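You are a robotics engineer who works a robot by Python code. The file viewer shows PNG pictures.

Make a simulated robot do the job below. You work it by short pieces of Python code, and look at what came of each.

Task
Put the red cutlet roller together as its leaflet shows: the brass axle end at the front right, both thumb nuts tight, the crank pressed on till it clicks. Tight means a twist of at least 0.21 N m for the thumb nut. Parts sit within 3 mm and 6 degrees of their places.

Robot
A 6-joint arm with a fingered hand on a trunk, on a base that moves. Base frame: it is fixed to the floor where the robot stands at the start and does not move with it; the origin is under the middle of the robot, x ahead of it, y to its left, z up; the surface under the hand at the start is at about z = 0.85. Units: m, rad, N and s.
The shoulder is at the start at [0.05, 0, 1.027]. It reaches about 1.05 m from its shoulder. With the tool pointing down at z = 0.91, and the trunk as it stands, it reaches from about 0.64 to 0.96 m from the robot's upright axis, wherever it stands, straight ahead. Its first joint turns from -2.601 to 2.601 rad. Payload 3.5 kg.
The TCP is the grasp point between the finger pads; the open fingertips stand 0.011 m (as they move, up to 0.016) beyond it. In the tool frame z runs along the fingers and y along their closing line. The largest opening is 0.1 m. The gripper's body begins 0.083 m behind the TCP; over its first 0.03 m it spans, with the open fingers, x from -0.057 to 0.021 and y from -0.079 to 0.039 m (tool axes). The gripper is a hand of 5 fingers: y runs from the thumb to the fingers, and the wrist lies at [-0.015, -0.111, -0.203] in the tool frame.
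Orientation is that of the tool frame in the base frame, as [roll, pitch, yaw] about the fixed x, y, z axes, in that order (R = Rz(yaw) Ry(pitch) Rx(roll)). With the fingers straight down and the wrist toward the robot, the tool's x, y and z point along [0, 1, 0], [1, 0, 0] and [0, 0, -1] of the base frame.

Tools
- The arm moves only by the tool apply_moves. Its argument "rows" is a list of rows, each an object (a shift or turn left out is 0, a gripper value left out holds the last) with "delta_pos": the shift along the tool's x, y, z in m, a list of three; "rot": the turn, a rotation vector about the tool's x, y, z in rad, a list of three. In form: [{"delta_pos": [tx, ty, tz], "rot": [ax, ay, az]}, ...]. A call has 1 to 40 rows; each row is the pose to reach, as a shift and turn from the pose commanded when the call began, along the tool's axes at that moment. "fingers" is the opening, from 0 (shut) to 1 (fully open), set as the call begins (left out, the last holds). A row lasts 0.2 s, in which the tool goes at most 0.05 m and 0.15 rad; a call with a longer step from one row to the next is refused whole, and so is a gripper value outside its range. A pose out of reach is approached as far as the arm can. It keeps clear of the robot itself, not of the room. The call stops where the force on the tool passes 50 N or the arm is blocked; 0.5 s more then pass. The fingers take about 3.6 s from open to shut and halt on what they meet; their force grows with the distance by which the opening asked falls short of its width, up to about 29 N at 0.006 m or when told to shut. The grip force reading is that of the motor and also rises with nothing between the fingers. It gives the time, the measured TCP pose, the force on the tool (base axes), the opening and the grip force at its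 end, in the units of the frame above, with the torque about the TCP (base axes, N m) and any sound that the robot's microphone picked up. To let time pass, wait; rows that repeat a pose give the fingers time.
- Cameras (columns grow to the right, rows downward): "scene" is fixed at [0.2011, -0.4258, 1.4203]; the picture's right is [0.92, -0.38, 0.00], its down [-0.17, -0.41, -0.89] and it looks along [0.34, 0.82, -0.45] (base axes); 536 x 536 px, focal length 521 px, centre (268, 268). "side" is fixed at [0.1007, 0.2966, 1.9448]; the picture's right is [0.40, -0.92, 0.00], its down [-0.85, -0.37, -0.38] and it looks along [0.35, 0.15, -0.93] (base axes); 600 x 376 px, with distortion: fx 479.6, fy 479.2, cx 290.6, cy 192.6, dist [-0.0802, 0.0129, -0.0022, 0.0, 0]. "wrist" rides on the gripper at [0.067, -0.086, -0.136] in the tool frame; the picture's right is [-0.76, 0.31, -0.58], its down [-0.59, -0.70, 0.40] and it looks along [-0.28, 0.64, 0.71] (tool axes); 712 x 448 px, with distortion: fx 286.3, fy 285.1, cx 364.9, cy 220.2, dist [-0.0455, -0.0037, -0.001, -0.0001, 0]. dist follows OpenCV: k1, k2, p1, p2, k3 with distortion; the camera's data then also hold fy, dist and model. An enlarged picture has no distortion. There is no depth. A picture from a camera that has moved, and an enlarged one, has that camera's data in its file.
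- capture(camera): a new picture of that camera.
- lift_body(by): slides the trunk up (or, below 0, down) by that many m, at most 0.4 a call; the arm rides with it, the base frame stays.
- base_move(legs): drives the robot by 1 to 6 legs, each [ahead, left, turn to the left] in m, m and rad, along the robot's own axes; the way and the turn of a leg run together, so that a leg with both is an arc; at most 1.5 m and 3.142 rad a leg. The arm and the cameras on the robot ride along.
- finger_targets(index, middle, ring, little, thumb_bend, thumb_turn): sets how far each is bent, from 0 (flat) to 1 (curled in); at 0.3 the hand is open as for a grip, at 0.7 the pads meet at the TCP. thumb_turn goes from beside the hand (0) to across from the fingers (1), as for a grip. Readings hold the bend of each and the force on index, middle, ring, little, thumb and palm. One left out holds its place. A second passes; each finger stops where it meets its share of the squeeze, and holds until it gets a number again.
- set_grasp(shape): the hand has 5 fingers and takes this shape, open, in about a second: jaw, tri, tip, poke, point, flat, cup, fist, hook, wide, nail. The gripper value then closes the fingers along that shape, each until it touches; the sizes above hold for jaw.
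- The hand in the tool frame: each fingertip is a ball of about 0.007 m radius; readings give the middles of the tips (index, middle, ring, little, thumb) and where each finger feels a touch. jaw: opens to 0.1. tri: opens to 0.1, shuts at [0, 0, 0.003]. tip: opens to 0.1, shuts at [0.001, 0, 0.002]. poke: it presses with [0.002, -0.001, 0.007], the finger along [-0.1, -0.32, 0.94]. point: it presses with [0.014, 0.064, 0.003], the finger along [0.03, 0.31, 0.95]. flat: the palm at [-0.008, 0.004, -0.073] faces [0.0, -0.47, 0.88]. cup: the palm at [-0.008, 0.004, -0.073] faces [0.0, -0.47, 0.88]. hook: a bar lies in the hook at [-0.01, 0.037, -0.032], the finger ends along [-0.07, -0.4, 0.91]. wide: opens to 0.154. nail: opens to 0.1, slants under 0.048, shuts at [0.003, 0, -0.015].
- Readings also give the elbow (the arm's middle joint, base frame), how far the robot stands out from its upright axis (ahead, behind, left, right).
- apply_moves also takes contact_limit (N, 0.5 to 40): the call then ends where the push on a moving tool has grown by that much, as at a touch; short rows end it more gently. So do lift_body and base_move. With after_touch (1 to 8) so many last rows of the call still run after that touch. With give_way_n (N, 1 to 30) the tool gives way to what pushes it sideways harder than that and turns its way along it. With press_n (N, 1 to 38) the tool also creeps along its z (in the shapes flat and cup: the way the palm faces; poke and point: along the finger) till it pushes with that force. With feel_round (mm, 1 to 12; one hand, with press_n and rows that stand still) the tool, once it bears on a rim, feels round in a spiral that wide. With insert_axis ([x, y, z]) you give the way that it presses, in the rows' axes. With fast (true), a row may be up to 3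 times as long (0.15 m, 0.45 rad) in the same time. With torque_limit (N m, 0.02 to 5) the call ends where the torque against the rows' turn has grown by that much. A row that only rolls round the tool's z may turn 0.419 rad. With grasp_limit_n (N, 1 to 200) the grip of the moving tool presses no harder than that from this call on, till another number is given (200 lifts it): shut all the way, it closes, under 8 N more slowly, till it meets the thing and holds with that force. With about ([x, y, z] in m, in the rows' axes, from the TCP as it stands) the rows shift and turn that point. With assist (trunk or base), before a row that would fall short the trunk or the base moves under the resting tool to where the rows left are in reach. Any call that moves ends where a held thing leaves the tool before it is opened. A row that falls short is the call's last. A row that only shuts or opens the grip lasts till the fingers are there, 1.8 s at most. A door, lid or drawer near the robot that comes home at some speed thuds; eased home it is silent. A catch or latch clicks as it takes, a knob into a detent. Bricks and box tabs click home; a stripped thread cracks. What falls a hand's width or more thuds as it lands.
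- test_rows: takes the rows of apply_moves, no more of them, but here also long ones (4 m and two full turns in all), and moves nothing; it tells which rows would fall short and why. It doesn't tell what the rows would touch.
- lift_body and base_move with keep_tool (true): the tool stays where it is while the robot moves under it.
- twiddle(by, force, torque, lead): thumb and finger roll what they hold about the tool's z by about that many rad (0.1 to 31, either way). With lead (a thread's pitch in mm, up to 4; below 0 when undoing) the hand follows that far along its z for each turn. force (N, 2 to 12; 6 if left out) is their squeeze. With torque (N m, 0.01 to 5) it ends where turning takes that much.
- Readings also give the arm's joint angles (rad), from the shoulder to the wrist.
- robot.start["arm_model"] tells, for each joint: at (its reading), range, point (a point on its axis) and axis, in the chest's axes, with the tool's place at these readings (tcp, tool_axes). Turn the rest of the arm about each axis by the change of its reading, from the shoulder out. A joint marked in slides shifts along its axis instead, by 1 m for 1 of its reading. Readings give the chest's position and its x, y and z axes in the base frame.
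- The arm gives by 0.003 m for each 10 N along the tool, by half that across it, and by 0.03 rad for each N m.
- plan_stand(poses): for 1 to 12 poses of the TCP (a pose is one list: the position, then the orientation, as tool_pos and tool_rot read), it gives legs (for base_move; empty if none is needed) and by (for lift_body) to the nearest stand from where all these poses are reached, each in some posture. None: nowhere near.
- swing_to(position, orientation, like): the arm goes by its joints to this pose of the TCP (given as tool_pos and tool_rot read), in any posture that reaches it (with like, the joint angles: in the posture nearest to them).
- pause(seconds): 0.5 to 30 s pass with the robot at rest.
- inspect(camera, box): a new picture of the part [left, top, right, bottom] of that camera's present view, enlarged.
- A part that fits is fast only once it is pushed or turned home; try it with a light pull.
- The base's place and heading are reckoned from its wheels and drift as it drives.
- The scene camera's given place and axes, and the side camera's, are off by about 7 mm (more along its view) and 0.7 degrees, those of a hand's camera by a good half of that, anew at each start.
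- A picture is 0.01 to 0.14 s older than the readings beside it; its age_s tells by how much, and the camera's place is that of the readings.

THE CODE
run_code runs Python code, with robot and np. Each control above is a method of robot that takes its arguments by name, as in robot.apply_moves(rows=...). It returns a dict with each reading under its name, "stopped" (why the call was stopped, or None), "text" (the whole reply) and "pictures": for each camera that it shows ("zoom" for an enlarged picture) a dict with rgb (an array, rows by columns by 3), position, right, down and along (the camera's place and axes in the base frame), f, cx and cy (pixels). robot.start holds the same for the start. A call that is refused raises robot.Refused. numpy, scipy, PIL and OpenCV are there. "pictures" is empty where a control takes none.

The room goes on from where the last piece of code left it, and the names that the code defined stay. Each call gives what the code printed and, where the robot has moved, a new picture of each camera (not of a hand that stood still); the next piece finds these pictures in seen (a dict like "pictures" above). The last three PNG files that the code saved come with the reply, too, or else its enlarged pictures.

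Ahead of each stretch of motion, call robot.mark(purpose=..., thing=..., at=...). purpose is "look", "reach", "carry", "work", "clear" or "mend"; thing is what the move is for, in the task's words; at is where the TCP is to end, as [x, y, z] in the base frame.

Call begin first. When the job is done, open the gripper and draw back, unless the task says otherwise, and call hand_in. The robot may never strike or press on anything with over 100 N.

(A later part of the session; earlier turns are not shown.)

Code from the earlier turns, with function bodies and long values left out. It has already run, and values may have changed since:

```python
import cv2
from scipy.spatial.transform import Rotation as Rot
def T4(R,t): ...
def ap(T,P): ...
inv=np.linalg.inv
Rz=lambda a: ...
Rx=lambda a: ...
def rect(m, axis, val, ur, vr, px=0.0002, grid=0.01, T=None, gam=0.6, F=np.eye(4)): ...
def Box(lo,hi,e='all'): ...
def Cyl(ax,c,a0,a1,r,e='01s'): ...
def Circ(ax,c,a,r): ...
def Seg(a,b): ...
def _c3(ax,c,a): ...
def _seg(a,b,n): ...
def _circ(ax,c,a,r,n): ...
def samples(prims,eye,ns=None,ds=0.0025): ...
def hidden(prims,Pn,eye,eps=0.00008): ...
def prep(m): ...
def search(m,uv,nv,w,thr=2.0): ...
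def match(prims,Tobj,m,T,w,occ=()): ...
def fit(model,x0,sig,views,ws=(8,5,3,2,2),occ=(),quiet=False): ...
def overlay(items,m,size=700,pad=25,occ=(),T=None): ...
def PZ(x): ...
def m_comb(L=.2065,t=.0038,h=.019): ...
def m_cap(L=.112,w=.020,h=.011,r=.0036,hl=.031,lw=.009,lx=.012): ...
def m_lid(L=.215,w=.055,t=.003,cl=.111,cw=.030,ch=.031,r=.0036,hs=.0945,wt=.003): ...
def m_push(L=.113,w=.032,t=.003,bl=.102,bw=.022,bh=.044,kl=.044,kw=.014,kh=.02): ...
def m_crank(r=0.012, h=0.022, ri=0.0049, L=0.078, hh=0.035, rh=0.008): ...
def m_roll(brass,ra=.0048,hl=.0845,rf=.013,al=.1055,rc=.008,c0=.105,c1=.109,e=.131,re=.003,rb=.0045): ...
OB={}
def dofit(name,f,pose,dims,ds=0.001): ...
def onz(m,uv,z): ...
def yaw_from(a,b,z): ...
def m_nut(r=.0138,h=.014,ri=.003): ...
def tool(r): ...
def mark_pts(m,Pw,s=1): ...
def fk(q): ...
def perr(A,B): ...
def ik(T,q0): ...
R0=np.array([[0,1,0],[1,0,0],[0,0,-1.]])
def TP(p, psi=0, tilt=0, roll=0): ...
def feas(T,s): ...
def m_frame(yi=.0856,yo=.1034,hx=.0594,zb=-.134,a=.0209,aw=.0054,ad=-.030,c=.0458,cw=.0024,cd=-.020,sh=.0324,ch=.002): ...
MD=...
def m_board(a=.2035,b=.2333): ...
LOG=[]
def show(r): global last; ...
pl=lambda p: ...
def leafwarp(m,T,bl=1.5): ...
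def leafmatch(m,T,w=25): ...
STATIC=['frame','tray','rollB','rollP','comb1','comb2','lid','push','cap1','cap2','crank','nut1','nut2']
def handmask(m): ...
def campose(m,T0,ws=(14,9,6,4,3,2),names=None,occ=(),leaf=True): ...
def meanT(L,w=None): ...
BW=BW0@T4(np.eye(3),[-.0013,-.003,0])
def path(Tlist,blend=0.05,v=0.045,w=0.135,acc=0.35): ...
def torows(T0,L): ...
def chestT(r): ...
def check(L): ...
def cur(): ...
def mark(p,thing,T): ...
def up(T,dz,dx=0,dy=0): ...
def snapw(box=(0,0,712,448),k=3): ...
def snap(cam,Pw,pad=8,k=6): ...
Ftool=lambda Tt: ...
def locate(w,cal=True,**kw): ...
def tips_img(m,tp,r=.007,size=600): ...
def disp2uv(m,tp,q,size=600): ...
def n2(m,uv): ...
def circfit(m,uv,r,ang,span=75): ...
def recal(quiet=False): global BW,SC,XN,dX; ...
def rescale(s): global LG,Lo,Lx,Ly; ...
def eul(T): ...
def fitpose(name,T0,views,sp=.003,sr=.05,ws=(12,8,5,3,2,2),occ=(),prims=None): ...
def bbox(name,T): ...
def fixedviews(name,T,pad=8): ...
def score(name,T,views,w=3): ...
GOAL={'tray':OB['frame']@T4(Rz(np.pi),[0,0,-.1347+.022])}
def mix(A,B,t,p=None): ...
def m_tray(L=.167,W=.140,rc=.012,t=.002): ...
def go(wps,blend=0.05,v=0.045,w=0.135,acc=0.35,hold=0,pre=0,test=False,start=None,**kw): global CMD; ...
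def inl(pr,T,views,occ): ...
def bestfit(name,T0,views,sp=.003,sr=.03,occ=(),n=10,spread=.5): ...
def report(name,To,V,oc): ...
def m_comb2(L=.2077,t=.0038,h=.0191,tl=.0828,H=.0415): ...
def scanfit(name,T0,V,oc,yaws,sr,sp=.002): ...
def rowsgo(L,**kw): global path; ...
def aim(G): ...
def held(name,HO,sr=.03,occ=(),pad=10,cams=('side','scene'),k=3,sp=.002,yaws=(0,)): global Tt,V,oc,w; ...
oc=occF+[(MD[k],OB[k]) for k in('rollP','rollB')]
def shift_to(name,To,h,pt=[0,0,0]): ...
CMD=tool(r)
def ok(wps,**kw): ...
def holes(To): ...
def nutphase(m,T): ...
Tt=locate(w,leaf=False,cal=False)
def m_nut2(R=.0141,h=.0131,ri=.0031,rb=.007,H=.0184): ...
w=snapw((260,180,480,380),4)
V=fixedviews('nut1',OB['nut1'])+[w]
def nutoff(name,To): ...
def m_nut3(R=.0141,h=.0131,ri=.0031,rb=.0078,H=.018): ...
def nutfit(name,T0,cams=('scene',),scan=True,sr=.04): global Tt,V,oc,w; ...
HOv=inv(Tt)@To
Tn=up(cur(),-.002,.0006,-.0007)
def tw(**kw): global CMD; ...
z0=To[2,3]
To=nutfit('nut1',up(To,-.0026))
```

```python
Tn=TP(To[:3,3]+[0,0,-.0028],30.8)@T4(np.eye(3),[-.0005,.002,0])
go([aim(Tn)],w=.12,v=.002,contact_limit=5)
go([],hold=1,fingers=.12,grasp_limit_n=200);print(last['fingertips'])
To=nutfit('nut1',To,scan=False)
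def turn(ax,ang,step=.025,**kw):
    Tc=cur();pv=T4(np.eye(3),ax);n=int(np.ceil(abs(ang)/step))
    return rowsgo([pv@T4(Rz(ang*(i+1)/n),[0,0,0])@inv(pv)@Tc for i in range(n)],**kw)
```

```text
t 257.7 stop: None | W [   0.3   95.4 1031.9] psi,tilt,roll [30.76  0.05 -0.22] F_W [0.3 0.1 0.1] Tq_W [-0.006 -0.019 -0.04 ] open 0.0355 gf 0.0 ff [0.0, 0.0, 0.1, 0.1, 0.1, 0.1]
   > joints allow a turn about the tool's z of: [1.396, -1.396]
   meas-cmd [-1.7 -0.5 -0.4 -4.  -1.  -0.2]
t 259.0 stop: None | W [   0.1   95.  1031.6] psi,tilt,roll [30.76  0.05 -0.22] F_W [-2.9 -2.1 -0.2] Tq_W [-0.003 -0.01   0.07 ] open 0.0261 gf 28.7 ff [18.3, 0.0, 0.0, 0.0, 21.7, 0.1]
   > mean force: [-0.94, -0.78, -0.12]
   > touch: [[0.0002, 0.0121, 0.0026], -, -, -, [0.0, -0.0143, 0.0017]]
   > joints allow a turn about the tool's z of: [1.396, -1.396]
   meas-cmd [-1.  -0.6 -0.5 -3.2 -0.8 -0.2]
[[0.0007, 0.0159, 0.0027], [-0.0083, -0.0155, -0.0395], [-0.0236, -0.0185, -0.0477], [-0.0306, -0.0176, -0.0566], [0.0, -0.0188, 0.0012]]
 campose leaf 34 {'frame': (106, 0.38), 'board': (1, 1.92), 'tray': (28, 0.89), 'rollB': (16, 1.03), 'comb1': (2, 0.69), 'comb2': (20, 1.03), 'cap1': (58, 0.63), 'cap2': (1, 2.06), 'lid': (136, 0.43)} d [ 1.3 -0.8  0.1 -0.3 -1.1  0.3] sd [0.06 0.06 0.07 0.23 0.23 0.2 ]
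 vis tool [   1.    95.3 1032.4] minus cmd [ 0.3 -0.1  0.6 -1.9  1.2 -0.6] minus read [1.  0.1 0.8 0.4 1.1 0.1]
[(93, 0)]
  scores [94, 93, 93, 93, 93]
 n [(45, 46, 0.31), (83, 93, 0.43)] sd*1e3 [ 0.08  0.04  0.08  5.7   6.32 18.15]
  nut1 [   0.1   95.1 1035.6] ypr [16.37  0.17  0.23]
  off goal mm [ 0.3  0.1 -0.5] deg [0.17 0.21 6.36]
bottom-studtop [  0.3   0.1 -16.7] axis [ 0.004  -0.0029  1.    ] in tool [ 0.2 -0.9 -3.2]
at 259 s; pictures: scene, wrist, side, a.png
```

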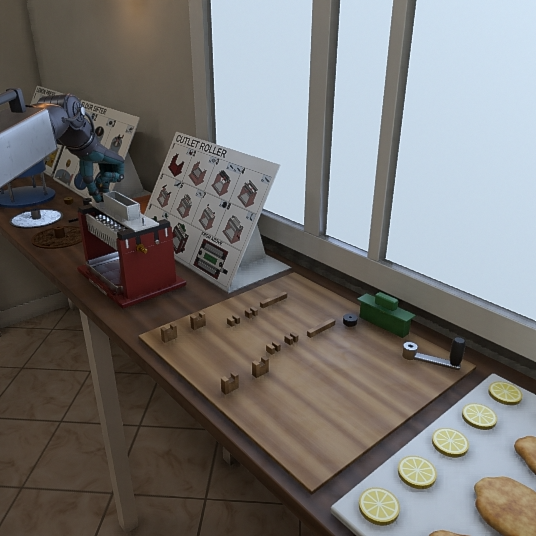

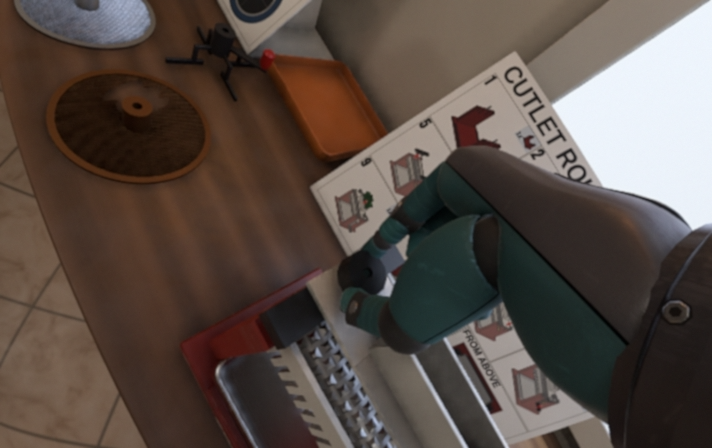

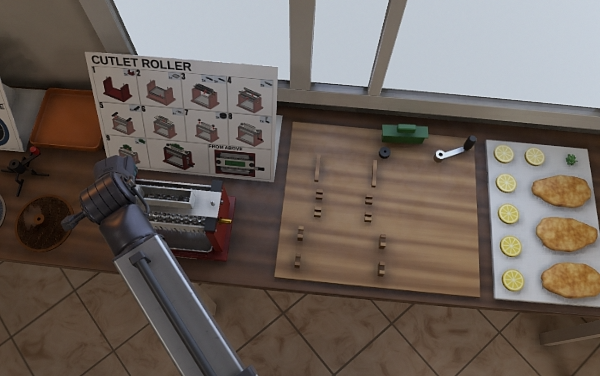

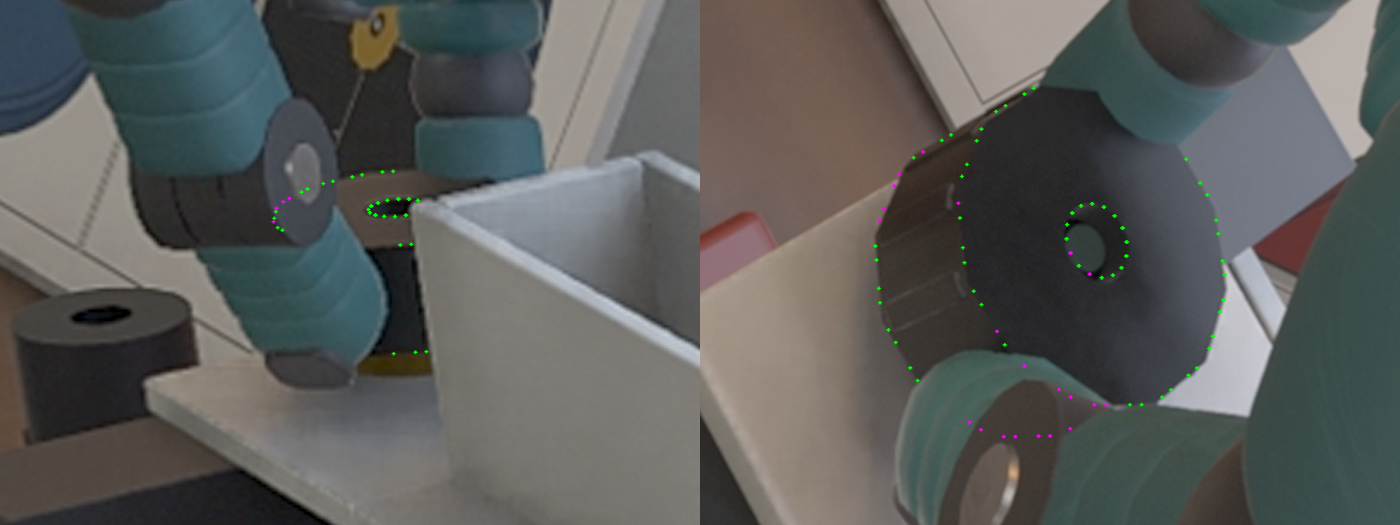

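```python
axL=ap(OB['frame'],[0,.095,.03]);psi0=eul(cur()@T4(R0.T,[0,0,0]))[0]
r=turn(axL,-.72,step=.035,torque_limit=.28);print(r['fingertips'])
dpsi=eul(cur()@T4(R0.T,[0,0,0]))[0]-psi0;print('hand turned',dpsi)
print([robot.capture(camera='side').get('wrist_torque') for i in range(3)])
To=nutfit('nut1',To)
```

```text
t 264.4 stop: stopped in row 15: the torque grew by the amount asked; the commanded pose is now the measured one | W [   0.5   93.3 1032.1] psi,tilt,roll [ 4.98  0.11 -0.29] F_W [-2.2 -2.2  2.2] Tq_W [-0.032  0.031  0.29 ] open 0.0225 gf 28.7 ff [25.0, 0.0, 0.0, 0.0, 27.5, 0.0]
   > touch: [[0.0006, 0.0113, 0.0026], -, -, -, [0.0019, -0.0144, 0.0024]]
   > joints allow a turn about the tool's z of: [1.047, -1.745]
   > stopped in row 15: the torque grew by the amount asked; the commanded pose is now the measured one
   meas-cmd [ -0.1  -1.3   0.2  -3.6   2.  269.9]
[[0.0017, 0.0155, 0.0035], [-0.0078, -0.0163, -0.0489], [-0.0233, -0.0192, -0.0551], [-0.0321, -0.0172, -0.0632], [0.0, -0.0188, 0.0012]]
hand turned -25.79
[None, None, None]
 campose leaf 47 {'frame': (199, 0.75), 'board': (1, 0.1), 'tray': (53, 1.17), 'rollP': (15, 1.72), 'rollB': (17, 0.32), 'comb1': (22, 0.64), 'comb2': (33, 0.49), 'cap1': (87, 0.67), 'cap2': (5, 0.66), 'lid': (170, 0.33)} d [ 0.4 -0.6  1.  -0.  -1.9 -0.4] sd [0.09 0.06 0.05 0.23 0.35 0.26]
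 vis tool [   1.4   93.9 1031.9] minus cmd [ 0.8  0.5 -0.2 -0.8 -1.2  2.4] minus read [ 1.1  0.1 -0.4  0.9  1.3  1. ]
[(97, np.float64(-15.0)), (96, np.float64(-10.0)), (92, np.float64(5.0)), (91, np.float64(0.0))]
  scores [97, 93, 92, 92, 91]
 n [(47, 47, 0.17), (85, 99, 0.6)] sd*1e3 [ 0.06  0.05  0.07  5.01  6.12 18.43]
  nut1 [   0.1   95.  1035.6] ypr [-3.52 -0.12  0.29]
  off goal mm [ 0.4 -0.  -0.5] deg [  0.29  -0.12 -13.54]
bottom-studtop [  0.4   0.1 -16.7] axis [-0.0024 -0.0049  1.    ] in tool [ 1.2 -1.2 -3.7]
at 264 s; pictures: scene, wrist, side, a.png
```

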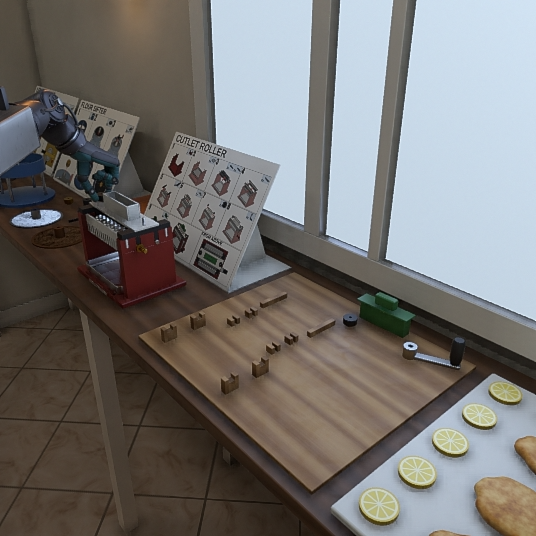

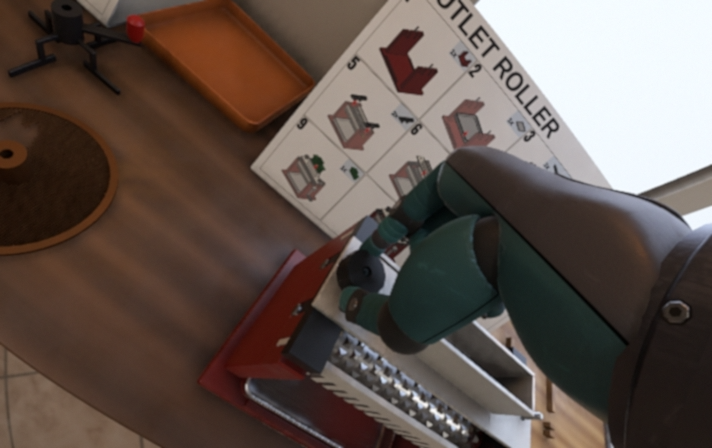

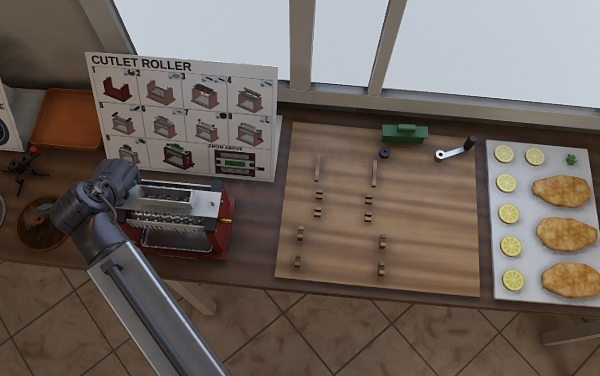

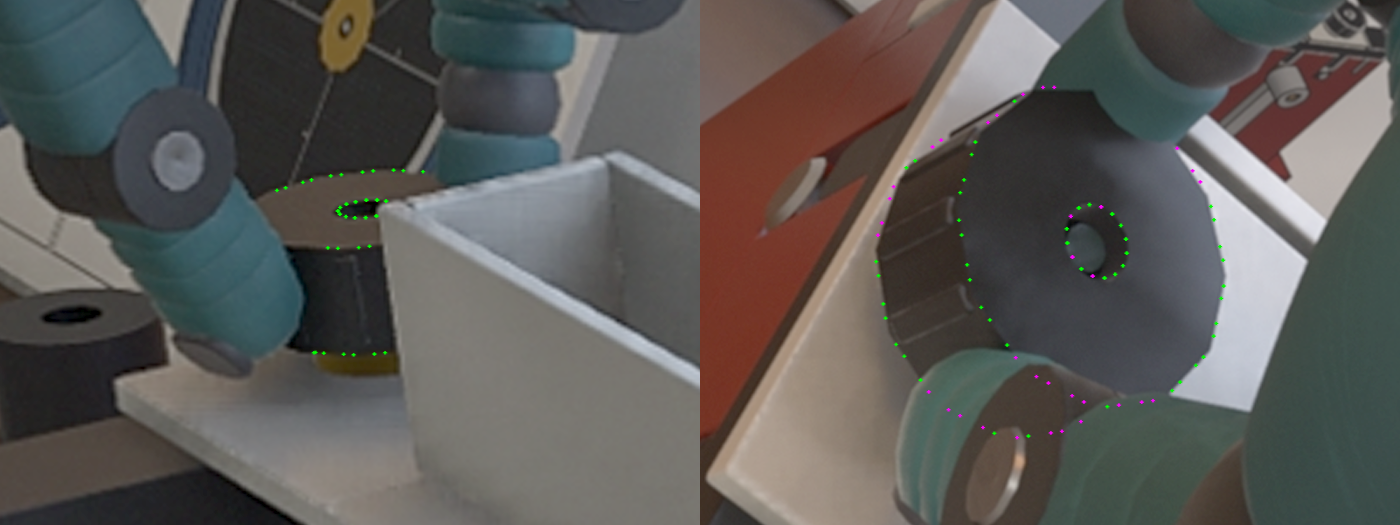

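```python
OB['nut1']=To;STATIC.append('nut1')
Tc=cur();mark('clear','thumb nut',up(Tc,.06))
go([],hold=1,fingers=.38);print(last['fingertips'])
G=TP(OB['nut2'][:3,3]+[0,0,-.0025],-72,0)@T4(np.eye(3),[-.0004,.002,0])
mark('reach','second thumb nut',G)
wps=[up(Tc,.075),mix(Tc,G,.5,[.05,-.28,1.10]),up(G,.11,-.005),up(G,.03)]
assert ok(wps+[G],blend=[.025,.1,.04,.01])
go(wps,blend=[.025,.1,.04]);print(last['fingertips'])
OB['nut2']=T4(Rz(np.radians(-6.5)),OB['nut2'][:3,3])
w=snapw();Tt=locate(w,leaf=False,cal=False)
V=fixedviews('nut1',OB['nut1']);OB['nut1']=bestfit('nut1',OB['nut1'],V,sp=.001,sr=[.02,.02,.1],occ=[(MD['lid'],OB['lid'])],n=4)
Tf=fitpose('frame',OB['frame'],fixedviews('frame',OB['frame']),sr=[.0003,.0003,.01],ws=(4,2,2),occ=[(MD[k],OB[k]) for k in STATIC if k!='frame'])
report('nut1',OB['nut1'],V,())
```

```text
t 265.9 stop: None | W [   1.8   94.  1032.6] psi,tilt,roll [ 4.58 -0.01 -0.29] F_W [0.1 1.2 0.2] Tq_W [ 0.019 -0.006 -0.03 ] open 0.0334 gf 0.1 ff [0.1, 0.0, 0.0, 0.0, 0.0, 0.0]
   > mean force: [-0.34, -0.97, 0.4]
   > joints allow a turn about the tool's z of: [1.047, -1.745]
   meas-cmd [ 1.3  0.6  0.5  0.2 -2.2 -7. ]
[[0.0, 0.0275, 0.0038], [-0.0095, -0.0117, -0.034], [-0.0232, -0.0168, -0.0452], [-0.0334, -0.0161, -0.052], [0.0002, -0.0281, 0.0032]]
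 rows 21 q end [-0.3868  1.4489  0.      0.3226 -0.6461 -1.3292  1.453 ] margin [1.4735 0.6291 0.009  2.2163 0.5791 1.549 ]
every row is in reach

t 270.5 stop: None | W [ 227.  -471.4  903.8] psi,tilt,roll [-72.2    0.26  -0.14] F_W [0.2 0.4 1.1] Tq_W [-0.01   0.003  0.   ] open 0.0323 gf 0.1 ff [0.1, 0.0, 0.1, 0.0, 0.0, 0.0]
   > joints allow a turn about the tool's z of: [0.175, -2.269]
   meas-cmd [-3.2 -0.9 -1.4  3.6  3.7 -3.4]
[[0.0005, 0.0257, 0.0038], [-0.009, -0.0114, -0.0333], [-0.0225, -0.0165, -0.0405], [-0.0344, -0.0161, -0.049], [0.0, -0.0269, 0.0032]]
 campose leaf 0 {'push': (133, 0.32), 'crank': (83, 0.36), 'nut2': (97, 0.14), 'board': (22, 0.28)} d [-0.3 -0.8 -0.8 -2.1 -1.6  0.4] sd [0.16 0.12 0.13 0.56 0.69 0.43]
 vis tool [ 227.5 -471.7  904.7] minus cmd [-1.1 -0.7  0.2  4.3  1.4 -3.8] minus read [ 0.7  0.7  0.4  2.5  0.1 -0.9]
  scores [120, 120, 119, 118]
 n [(106, 106, 0.17), (53, 72, 0.67)] sd*1e3 [ 0.08  0.09  0.14  8.1   8.23 22.53]
  nut1 [  -0.    95.1 1035.5] ypr [-3.4   0.53 -0.22]
 n [(316, 318, 0.27), (148, 325, 0.24)] sd*1e3 [0.06 0.06 0.09 0.27 0.27 0.31]
  frame [  -0.3   -0.2 1001.5] ypr [ 0.03  0.01 -0.  ]
  off goal mm [ 0.2  0.2 -0.6] deg [ -0.26   0.51 -13.41]
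at 271 s; pictures: scene, wrist, side, a.png
```

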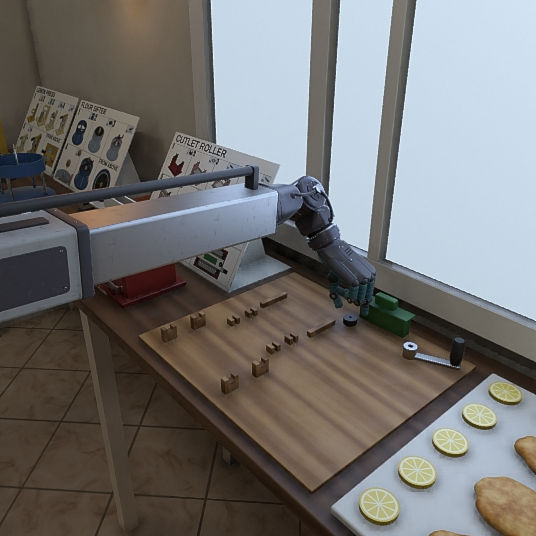

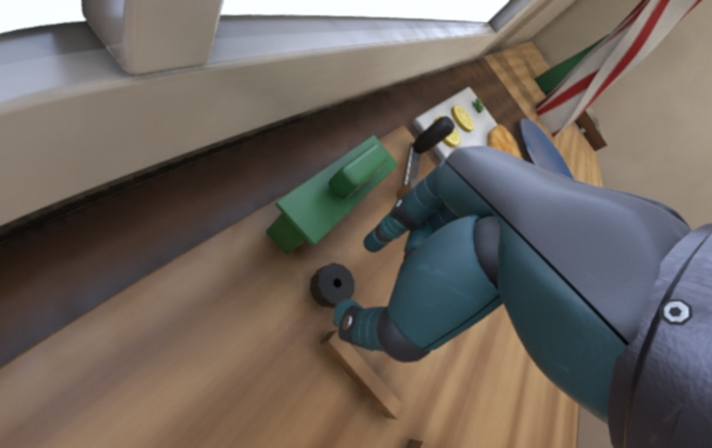

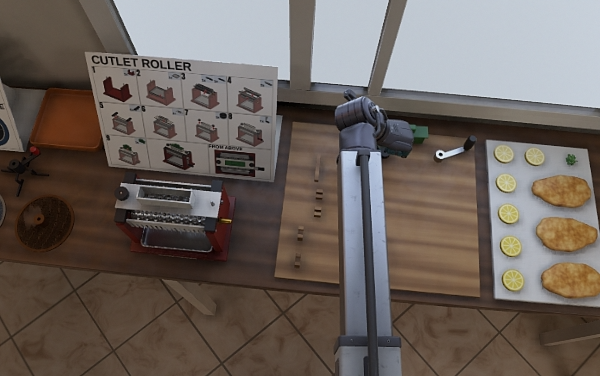

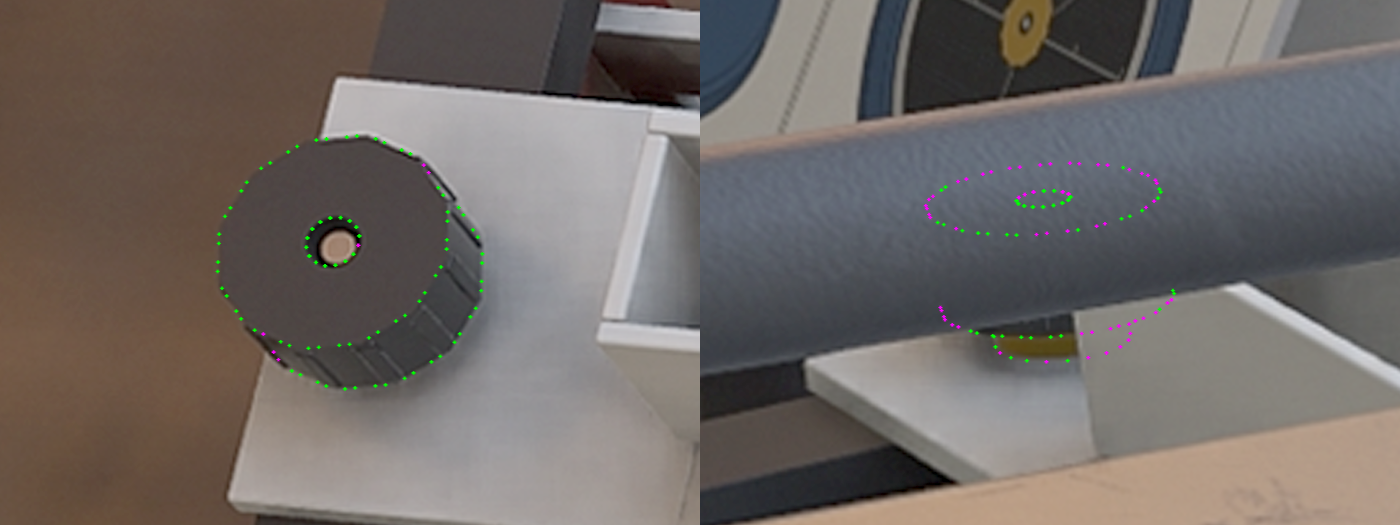

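```python
G=TP(OB['nut2'][:3,3]+[0,0,-.0025],-72,0)@T4(np.eye(3),[-.0004,.001,0])
Ga=aim(G)
go([up(Ga,.02),Ga],blend=.004,v=.015,contact_limit=4)
w=snapw();Tt=locate(w,leaf=False,cal=False);print('nut in tool',np.round((inv(Tt)@OB['nut2'])[:3,3]*1000,1),last['fingertips'])
assert np.abs((inv(Tt)@OB['nut2'])[0,3]-.0004)<.002 and not last['stopped']
go([],hold=1,fingers=0.14,grasp_limit_n=10)
print(last['fingertips'])
STATIC.remove('nut2')
Tcw=w['T'];w=snapw((260,180,480,380),4);w['T']=Tcw;handmask(w)
V=[snap('scene',bbox('nut2',OB['nut2'])),w]
for m in V: prep(m);m['teal']=cv2.erode(m['teal'],np.ones((9,9)))
To=scanfit('nut2',OB['nut2'],V,(),np.arange(-15,15,5.),[.02,.02,.1],[.002,.002,.0005]);HOv=inv(Tt)@To;print(HOv[:3,3]*1000)
report('nut2',To,V,())
```

```text
t 272.4 stop: None | W [ 231.3 -469.7  873.7] psi,tilt,roll [-72.14  -0.32   0.09] F_W [-0.1 -0.1  0. ] Tq_W [-0.022  0.028 -0.01 ] open 0.0323 gf 0.1 ff [0.1, 0.0, 0.0, 0.1, 0.0, 0.0]
   > joints allow a turn about the tool's z of: [0.0, -2.269]
   meas-cmd [ 0.3 -0.9 -1.3 -2.7 -2.6 -4.3]
 campose leaf 0 {'push': (119, 0.42), 'crank': (56, 0.4), 'nut2': (95, 0.26), 'board': (16, 0.56)} d [ 0.7 -0.1 -0.3 -1.2 -1.9  1.7] sd [0.16 0.12 0.15 0.62 0.78 0.57]
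 vis tool [ 230.7 -469.3  875. ] minus cmd [-0.5 -0.   0.7  0.8 -2.6 -5.2] minus read [-0.3  0.2  0.4  2.1 -1.5 -1.1]
nut in tool [-0.4 -1.  -2.7] [[0.0005, 0.0257, 0.0038], [-0.009, -0.0114, -0.0333], [-0.0225, -0.0165, -0.0405], [-0.0344, -0.0161, -0.049], [0.0, -0.0269, 0.0032]]
t 273.7 stop: None | W [ 231.3 -469.7  873.6] psi,tilt,roll [-72.14  -0.32   0.09] F_W [ 0.4 -0.2 -0.6] Tq_W [ 0.016 -0.016 -0.02 ] open 0.0207 gf 10.1 ff [9.9, 0.1, 0.0, 0.0, 9.7, 0.0]
   > mean force: [-0.05, -0.36, 0.08]
   > touch: [[0.0003, 0.0099, 0.0028], -, -, -, [0.0003, -0.0156, 0.0033]]
   > joints allow a turn about the tool's z of: [0.0, -2.269]
   meas-cmd [ 0.1 -0.4 -0.8 -2.1 -2.1 -3.4]
[[0.0008, 0.0148, 0.0028], [-0.0089, -0.0155, -0.04], [-0.0225, -0.0181, -0.0472], [-0.031, -0.0169, -0.0556], [0.0001, -0.0205, 0.0026]]
[(132, np.float64(-5.0)), (132, np.float64(0.0)), (131, np.float64(5.0)), (131, np.float64(10.0))]
  scores [133, 133, 132, 132, 131]
 n [(88, 97, 0.22), (80, 84, 0.27)] sd*1e3 [ 0.03  0.04  0.05  4.92  5.24 13.67]
  nut2 [ 229.7 -467.2  878.1] ypr [-4.36 -0.01  0.62]
[-0.2755 -2.2816 -3.0661]
  off goal mm [ 229.9 -372.2 -158. ] deg [ 0.62 -0.04 -4.38]
at 274 s; pictures: scene, wrist, side, a.png
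```

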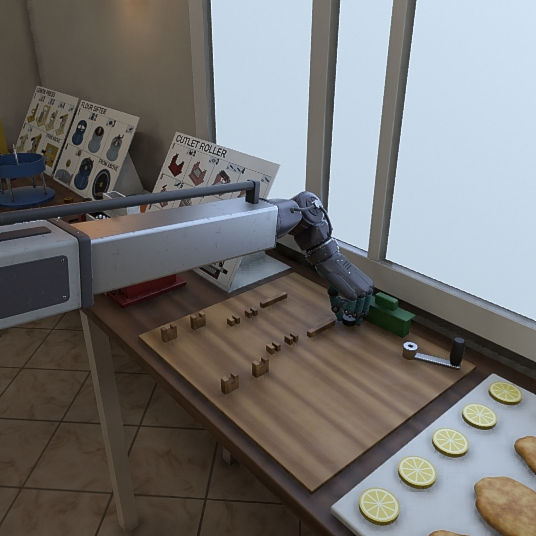

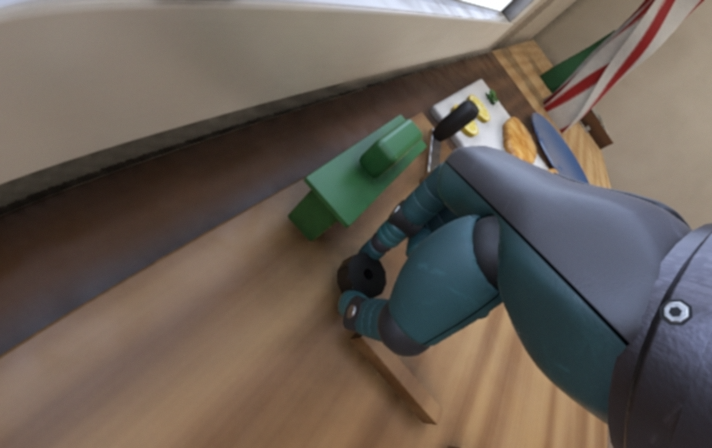

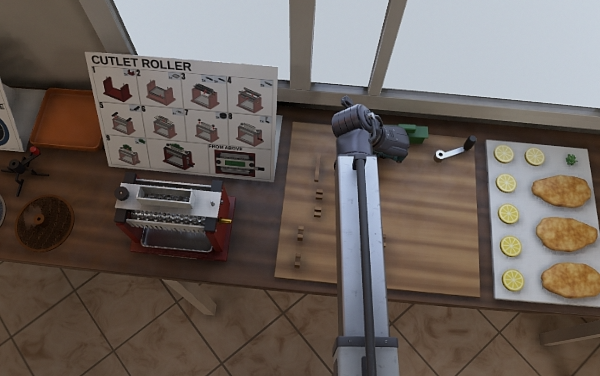

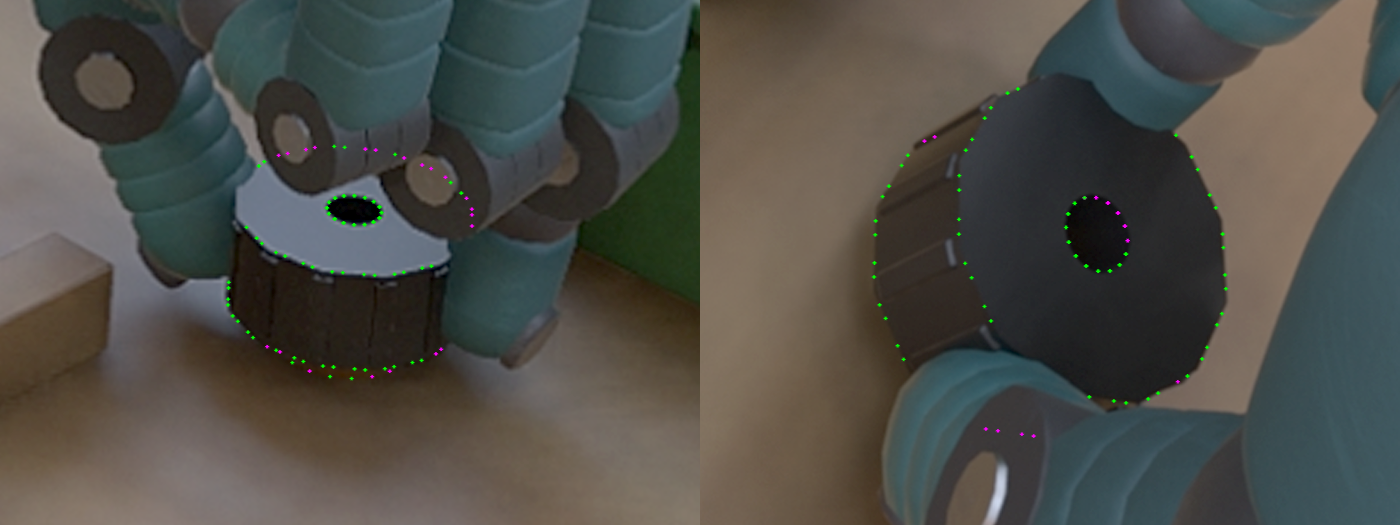

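```python
import inspect as _i
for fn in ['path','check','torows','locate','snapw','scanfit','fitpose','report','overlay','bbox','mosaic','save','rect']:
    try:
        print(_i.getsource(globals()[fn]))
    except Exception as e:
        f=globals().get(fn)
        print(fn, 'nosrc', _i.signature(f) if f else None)
np.set_printoptions(suppress=True,precision=4)
print(GOAL['nut2'],To,HOv,cur(),eul(To))
print(last['text'])
for r in LOG[-22:]:
    T=inv(BW)@tool(r);print(r['time_s'],np.round(T[:3,3]*1000,1),np.round(Rot.from_matrix(T[:3,:3]@R0.T).as_euler('ZYX',degrees=True),1),r['opening'],r['stopped'],np.round(r['joint angles'],2))
```

```text
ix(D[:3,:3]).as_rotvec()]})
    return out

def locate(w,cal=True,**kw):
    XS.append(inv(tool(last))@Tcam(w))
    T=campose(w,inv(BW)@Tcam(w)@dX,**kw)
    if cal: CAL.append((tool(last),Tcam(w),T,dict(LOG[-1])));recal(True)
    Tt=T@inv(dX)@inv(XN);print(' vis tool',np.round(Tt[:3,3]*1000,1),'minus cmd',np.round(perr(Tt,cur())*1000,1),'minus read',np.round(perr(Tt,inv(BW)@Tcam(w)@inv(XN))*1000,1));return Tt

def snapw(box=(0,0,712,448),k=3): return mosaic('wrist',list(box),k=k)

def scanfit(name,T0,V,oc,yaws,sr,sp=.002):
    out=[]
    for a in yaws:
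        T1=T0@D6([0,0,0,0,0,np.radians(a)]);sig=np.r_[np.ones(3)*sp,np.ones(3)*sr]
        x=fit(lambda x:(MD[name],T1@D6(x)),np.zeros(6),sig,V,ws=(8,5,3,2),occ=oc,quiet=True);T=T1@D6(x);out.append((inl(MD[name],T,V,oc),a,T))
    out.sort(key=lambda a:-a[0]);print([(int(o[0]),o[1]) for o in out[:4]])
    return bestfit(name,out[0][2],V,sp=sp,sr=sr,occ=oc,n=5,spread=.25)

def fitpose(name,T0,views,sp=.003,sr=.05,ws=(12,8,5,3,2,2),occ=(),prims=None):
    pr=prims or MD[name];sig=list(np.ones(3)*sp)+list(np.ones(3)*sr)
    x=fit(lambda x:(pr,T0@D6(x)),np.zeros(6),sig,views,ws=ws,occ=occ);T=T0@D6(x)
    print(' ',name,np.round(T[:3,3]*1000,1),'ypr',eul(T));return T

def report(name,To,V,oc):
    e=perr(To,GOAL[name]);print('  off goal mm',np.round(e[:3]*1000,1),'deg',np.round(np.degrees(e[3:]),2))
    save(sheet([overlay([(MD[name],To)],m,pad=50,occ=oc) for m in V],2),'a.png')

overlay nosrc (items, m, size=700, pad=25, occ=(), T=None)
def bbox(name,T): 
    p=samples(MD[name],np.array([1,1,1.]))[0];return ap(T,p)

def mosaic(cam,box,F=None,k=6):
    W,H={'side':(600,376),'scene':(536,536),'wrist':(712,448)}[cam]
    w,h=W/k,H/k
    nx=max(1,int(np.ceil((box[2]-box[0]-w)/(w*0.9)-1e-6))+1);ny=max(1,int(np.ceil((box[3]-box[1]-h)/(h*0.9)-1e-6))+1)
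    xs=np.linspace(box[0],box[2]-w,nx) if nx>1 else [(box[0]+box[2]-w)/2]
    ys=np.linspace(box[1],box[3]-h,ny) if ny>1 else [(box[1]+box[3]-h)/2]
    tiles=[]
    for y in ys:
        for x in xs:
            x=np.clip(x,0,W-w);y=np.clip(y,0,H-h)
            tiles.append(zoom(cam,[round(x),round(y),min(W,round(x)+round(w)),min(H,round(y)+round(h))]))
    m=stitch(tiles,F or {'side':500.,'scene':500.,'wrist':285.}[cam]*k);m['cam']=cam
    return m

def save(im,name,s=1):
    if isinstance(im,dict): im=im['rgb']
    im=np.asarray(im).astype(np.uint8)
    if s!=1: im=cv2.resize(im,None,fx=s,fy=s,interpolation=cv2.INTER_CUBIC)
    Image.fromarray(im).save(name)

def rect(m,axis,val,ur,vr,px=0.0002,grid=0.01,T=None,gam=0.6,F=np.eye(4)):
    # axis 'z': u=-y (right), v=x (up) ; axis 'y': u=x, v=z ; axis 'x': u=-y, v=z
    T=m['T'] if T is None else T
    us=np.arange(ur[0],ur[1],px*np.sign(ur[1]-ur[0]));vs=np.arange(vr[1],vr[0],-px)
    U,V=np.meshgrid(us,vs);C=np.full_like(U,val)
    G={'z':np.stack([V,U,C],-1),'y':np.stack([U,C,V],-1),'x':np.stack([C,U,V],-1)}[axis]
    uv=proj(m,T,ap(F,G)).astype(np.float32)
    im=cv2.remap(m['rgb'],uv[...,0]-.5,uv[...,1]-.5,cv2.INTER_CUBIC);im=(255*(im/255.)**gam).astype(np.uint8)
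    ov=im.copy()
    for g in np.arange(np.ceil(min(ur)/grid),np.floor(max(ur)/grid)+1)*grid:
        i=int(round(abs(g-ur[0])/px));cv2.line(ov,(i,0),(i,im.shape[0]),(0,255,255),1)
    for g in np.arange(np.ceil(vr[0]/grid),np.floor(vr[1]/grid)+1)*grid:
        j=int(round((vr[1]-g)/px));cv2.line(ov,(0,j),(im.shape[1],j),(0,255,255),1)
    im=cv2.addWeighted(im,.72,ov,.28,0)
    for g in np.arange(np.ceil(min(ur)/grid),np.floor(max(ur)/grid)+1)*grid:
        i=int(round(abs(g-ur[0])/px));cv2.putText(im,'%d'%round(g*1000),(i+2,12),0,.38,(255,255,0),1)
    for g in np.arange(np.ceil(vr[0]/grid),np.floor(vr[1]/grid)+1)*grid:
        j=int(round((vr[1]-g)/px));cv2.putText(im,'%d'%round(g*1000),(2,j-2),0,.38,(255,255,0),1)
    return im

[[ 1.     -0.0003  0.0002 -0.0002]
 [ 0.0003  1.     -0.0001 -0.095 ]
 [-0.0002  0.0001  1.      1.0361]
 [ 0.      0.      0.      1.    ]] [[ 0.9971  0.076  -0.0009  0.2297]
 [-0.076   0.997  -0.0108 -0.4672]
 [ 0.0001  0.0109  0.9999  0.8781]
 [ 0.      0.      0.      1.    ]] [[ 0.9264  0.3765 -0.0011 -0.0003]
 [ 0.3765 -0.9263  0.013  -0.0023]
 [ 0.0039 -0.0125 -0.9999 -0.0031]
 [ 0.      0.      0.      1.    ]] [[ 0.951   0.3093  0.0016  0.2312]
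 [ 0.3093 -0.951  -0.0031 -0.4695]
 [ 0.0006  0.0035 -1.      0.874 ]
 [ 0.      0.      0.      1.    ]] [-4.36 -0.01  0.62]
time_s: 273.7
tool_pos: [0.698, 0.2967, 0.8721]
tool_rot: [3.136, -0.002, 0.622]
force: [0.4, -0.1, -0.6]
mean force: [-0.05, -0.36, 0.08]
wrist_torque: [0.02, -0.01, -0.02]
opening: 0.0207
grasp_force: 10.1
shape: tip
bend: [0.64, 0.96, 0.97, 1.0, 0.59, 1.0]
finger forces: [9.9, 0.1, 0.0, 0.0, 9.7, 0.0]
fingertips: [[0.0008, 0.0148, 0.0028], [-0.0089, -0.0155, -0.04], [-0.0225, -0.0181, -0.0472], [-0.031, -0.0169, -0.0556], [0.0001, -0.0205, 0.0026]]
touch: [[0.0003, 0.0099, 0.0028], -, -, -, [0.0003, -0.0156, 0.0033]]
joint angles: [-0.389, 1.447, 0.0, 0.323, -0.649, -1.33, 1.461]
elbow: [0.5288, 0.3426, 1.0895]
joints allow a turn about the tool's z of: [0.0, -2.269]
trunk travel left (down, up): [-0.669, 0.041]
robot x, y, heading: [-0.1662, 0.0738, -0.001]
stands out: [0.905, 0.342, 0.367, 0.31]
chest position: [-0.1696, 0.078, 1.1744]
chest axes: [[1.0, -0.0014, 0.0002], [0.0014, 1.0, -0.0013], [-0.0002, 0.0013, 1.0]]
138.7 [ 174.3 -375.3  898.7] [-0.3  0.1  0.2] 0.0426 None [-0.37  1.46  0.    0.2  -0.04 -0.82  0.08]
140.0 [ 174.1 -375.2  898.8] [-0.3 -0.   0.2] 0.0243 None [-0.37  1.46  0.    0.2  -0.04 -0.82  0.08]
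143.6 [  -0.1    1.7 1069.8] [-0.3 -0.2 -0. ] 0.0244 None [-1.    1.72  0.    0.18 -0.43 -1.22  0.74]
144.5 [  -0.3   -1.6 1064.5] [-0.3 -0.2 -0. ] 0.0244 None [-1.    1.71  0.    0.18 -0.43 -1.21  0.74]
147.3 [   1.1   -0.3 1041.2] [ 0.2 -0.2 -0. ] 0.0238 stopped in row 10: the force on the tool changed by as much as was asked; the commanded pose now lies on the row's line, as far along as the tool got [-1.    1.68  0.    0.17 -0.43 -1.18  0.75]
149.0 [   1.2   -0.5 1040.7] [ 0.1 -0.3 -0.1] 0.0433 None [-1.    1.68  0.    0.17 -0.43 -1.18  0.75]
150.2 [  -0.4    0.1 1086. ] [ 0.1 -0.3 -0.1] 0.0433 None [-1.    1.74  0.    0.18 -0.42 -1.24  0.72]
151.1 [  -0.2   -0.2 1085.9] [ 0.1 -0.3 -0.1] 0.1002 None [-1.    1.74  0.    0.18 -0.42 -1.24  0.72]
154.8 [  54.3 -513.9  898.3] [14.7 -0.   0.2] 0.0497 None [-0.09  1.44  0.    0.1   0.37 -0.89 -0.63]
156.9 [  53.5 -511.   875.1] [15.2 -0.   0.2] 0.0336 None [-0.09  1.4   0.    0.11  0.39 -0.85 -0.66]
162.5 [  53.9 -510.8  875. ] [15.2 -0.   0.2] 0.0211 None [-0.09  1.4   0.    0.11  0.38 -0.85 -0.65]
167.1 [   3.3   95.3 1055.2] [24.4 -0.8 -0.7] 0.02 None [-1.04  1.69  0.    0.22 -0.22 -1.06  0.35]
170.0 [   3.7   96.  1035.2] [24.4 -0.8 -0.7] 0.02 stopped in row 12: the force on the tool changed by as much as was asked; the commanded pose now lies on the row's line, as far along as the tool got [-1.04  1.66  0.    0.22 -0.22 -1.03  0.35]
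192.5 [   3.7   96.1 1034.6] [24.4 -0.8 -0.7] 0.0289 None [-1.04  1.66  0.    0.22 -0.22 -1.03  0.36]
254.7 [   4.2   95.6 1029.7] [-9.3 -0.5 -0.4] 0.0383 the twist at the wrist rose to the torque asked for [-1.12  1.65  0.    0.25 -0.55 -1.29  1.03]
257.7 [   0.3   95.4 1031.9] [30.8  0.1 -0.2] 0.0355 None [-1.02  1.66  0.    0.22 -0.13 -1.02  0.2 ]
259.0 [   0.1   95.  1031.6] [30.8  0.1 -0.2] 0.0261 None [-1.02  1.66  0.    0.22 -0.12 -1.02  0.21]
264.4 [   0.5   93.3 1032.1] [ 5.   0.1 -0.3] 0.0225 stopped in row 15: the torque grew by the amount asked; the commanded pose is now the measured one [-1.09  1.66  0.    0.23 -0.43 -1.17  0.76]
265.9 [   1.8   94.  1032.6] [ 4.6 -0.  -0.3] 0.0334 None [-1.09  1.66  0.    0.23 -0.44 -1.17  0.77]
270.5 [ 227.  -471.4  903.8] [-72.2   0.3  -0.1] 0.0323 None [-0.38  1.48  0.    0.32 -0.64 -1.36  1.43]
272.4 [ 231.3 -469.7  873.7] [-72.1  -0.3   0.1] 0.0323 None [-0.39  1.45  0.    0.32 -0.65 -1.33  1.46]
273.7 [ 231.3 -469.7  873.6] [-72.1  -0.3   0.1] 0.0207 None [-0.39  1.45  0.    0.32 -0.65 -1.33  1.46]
at 274 s; pictures: none, as the robot has not moved
```

```python
Tn=To.copy()
G=GOAL['nut2'].copy();G[:3,:3]=Rz(np.radians(-4.36+97));GOAL['nut2']=G
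Tp=G@inv(HOv);print(Tp,Rot.from_matrix(Tp[:3,:3]@R0.T).as_euler('ZYX',degrees=True))
Tp=TP(Tp[:3,3],25,0,0)
Tc=cur();H=up(Tp,.024)
wps=[up(Tc,.06),mix(Tc,H,.6,[.07,-.31,1.04]),mix(Tc,H,.97,H[:3,3]+[0,-.02,.035]),H]
if ok(wps,blend=.04):
    mark('carry','thumb nut',Tp)
    go(wps,blend=.04)
    To=nutfit('nut2',cur()@HOv)
```

```text
[[-0.4188  0.908   0.0123  0.0018]
 [ 0.9081  0.4188  0.0045 -0.0938]
 [-0.0011  0.013  -0.9999  1.0331]
 [ 0.      0.      0.      1.    ]] [24.7595 -0.7451 -0.0618]
 rows 17 q end [-0.8003  1.7127  0.      0.115  -0.0372 -1.067   0.0588] margin [1.7653 0.649  0.0091 2.2132 0.6438 1.5525]
every row is in reach

t 277.6 stop: None | W [   0.4  -92.6 1058.2] psi,tilt,roll [24.52 -0.01  0.06] F_W [-0.4  0.7  0.3] Tq_W [ 0.032 -0.031 -0.02 ] open 0.0201 gf 9.7 ff [9.4, 0.1, 0.0, 0.0, 9.4, 0.1]
   > touch: [[0.0006, 0.0094, 0.0036], -, -, -, [0.0001, -0.0162, 0.0026]]
   > joints allow a turn about the tool's z of: [1.92, -1.047]
   meas-cmd [-1.4  1.2  1.1  1.   0.2 -8.4]
 campose leaf 53 {'frame': (108, 0.44), 'push': (11, 0.25), 'board': (19, 0.4), 'tray': (49, 0.69), 'rollB': (37, 1.25), 'comb1': (10, 1.06), 'comb2': (50, 0.95), 'cap1': (27, 0.34), 'cap2': (55, 0.45), 'lid': (283, 0.52), 'nut1': (44, 1.06)} d [-0.1 -1.5  0.2 -2.1 -2.8 -2.3] sd [0.05 0.06 0.04 0.2  0.19 0.18]
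 vis tool [   0.7  -92.6 1058.6] minus cmd [-0.4  0.6  1.   1.2  3.2 -4.7] minus read [ 0.3  1.2  0.  -1.7  3.5  1.6]
[(124, np.float64(5.0)), (123, np.float64(-5.0)), (123, np.float64(-15.0)), (123, np.float64(-10.0))]
  scores [122, 122, 122, 122, 122]
 n [(82, 86, 0.35), (84, 92, 0.41)] sd*1e3 [ 0.03  0.06  0.06  5.88  4.66 14.58]
  nut2 [  -1.9  -93.5 1061.9] ypr [89.59 -0.6  -0.3 ]
  off goal mm [-1.7  1.5 25.8] deg [ 0.61 -0.29 -3.05]
bottom-studtop [-1.6  1.7  9.6] axis [-0.0053 -0.0105  0.9999] in tool [ 0.3 -2.7 -3.3]
at 278 s; pictures: scene, wrist, side, a.png
```

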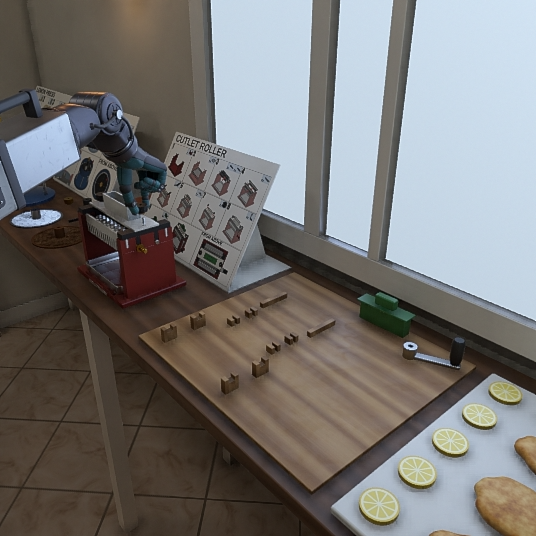

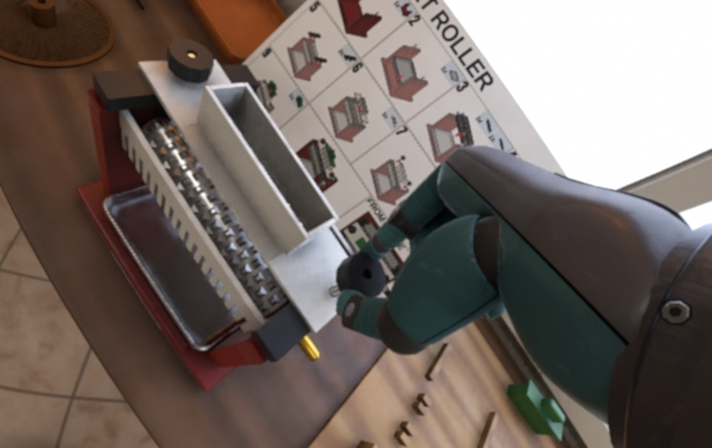

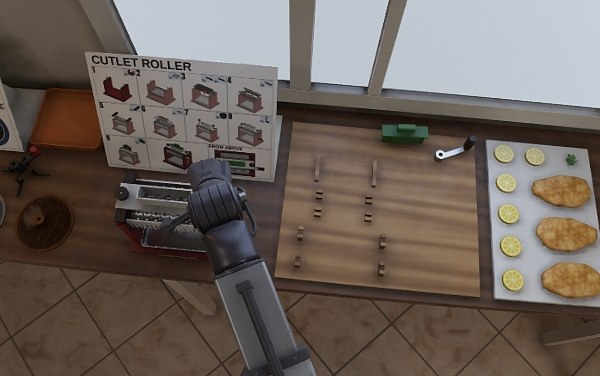

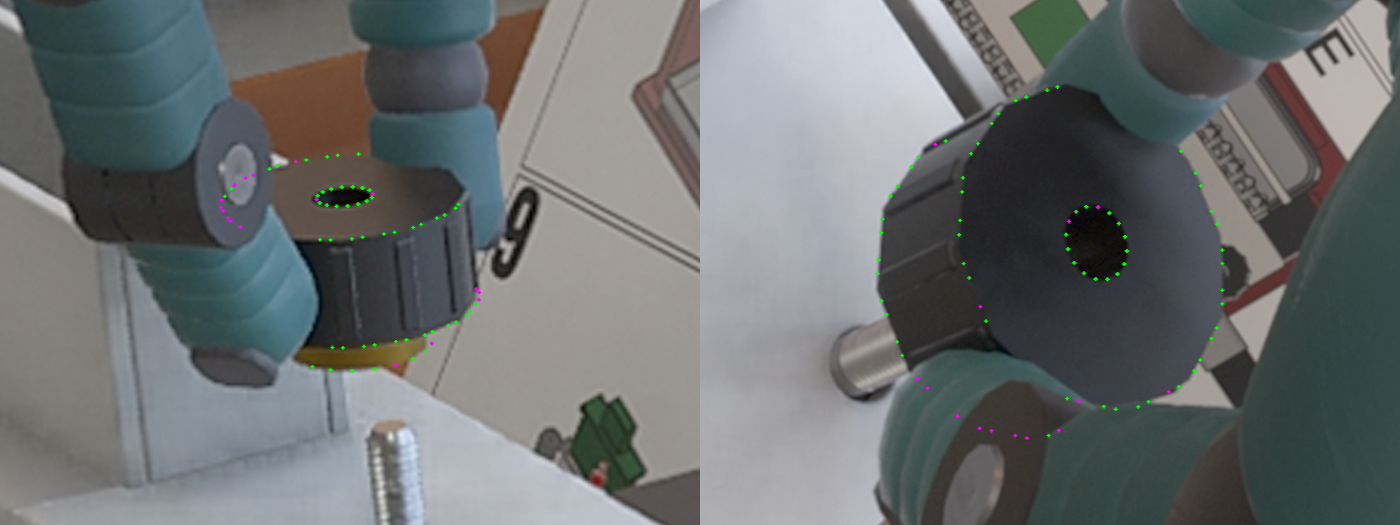

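```python
Tc=cur();dx,dy=.0015,-.0016
L=[up(Tc,-.002,dx*.8,dy*.8)]+[up(Tc,-.002*i,dx,dy) for i in range(2,14)]
HO2=inv(Tt)@To
mark('carry','thumb nut',L[-2])
rowsgo(L,contact_limit=3)
To=nutfit('nut2',cur()@HO2)
```

```text
t 280.9 stop: stopped in row 13: the force on the tool changed by as much as was asked; the commanded pose now lies on the row's line, as far along as the tool got | W [   2.2  -94.2 1035.9] psi,tilt,roll [24.52 -0.01  0.17] F_W [-2.  -0.9  1. ] Tq_W [-0.019  0.038 -0.04 ] open 0.0203 gf 10.1 ff [8.9, 0.0, 0.1, 0.1, 10.7, 0.0]
   > touch: [[0.0006, 0.0098, 0.0026], -, -, -, [0.0002, -0.0161, 0.0031]]
   > joints allow a turn about the tool's z of: [1.92, -1.222]
   > stopped in row 13: the force on the tool changed by as much as was asked; the commanded pose now lies on the row's line, as far along as the tool got
   meas-cmd [-0.3  0.6  0.   2.6  1.  -6.7]
 campose leaf 47 {'frame': (96, 0.35), 'board': (15, 0.3), 'tray': (51, 0.9), 'rollB': (35, 1.15), 'comb1': (8, 1.07), 'comb2': (48, 0.78), 'cap1': (13, 0.77), 'cap2': (56, 0.41), 'lid': (246, 0.45)} d [-0.2 -0.  -0.5 -0.9 -1.   1.5] sd [0.04 0.06 0.04 0.22 0.19 0.18]
 vis tool [   2.5  -94.  1036.5] minus cmd [ 0.1  0.5  0.7  1.9  3.8 -5.2] minus read [-0.6  0.1  0.1  0.8  1.3 -1.2]
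[(131, np.float64(-10.0)), (130, np.float64(10.0)), (130, np.float64(5.0)), (130, np.float64(-5.0))]
  scores [131, 130, 130, 130, 130]
 n [(82, 88, 0.26), (84, 90, 0.35)] sd*1e3 [ 0.03  0.06  0.05  5.55  4.47 15.57]
  nut2 [   0.   -95.1 1039.9] ypr [90.68  0.01 -0.14]
  off goal mm [ 0.3 -0.   3.8] deg [-0.   -0.14 -1.96]
bottom-studtop [  0.3  -0.  -12.4] axis [-0.0025  0.0001  1.    ] in tool [ 0.1 -2.7 -3.3]
at 281 s; pictures: scene, wrist, side, a.png
```

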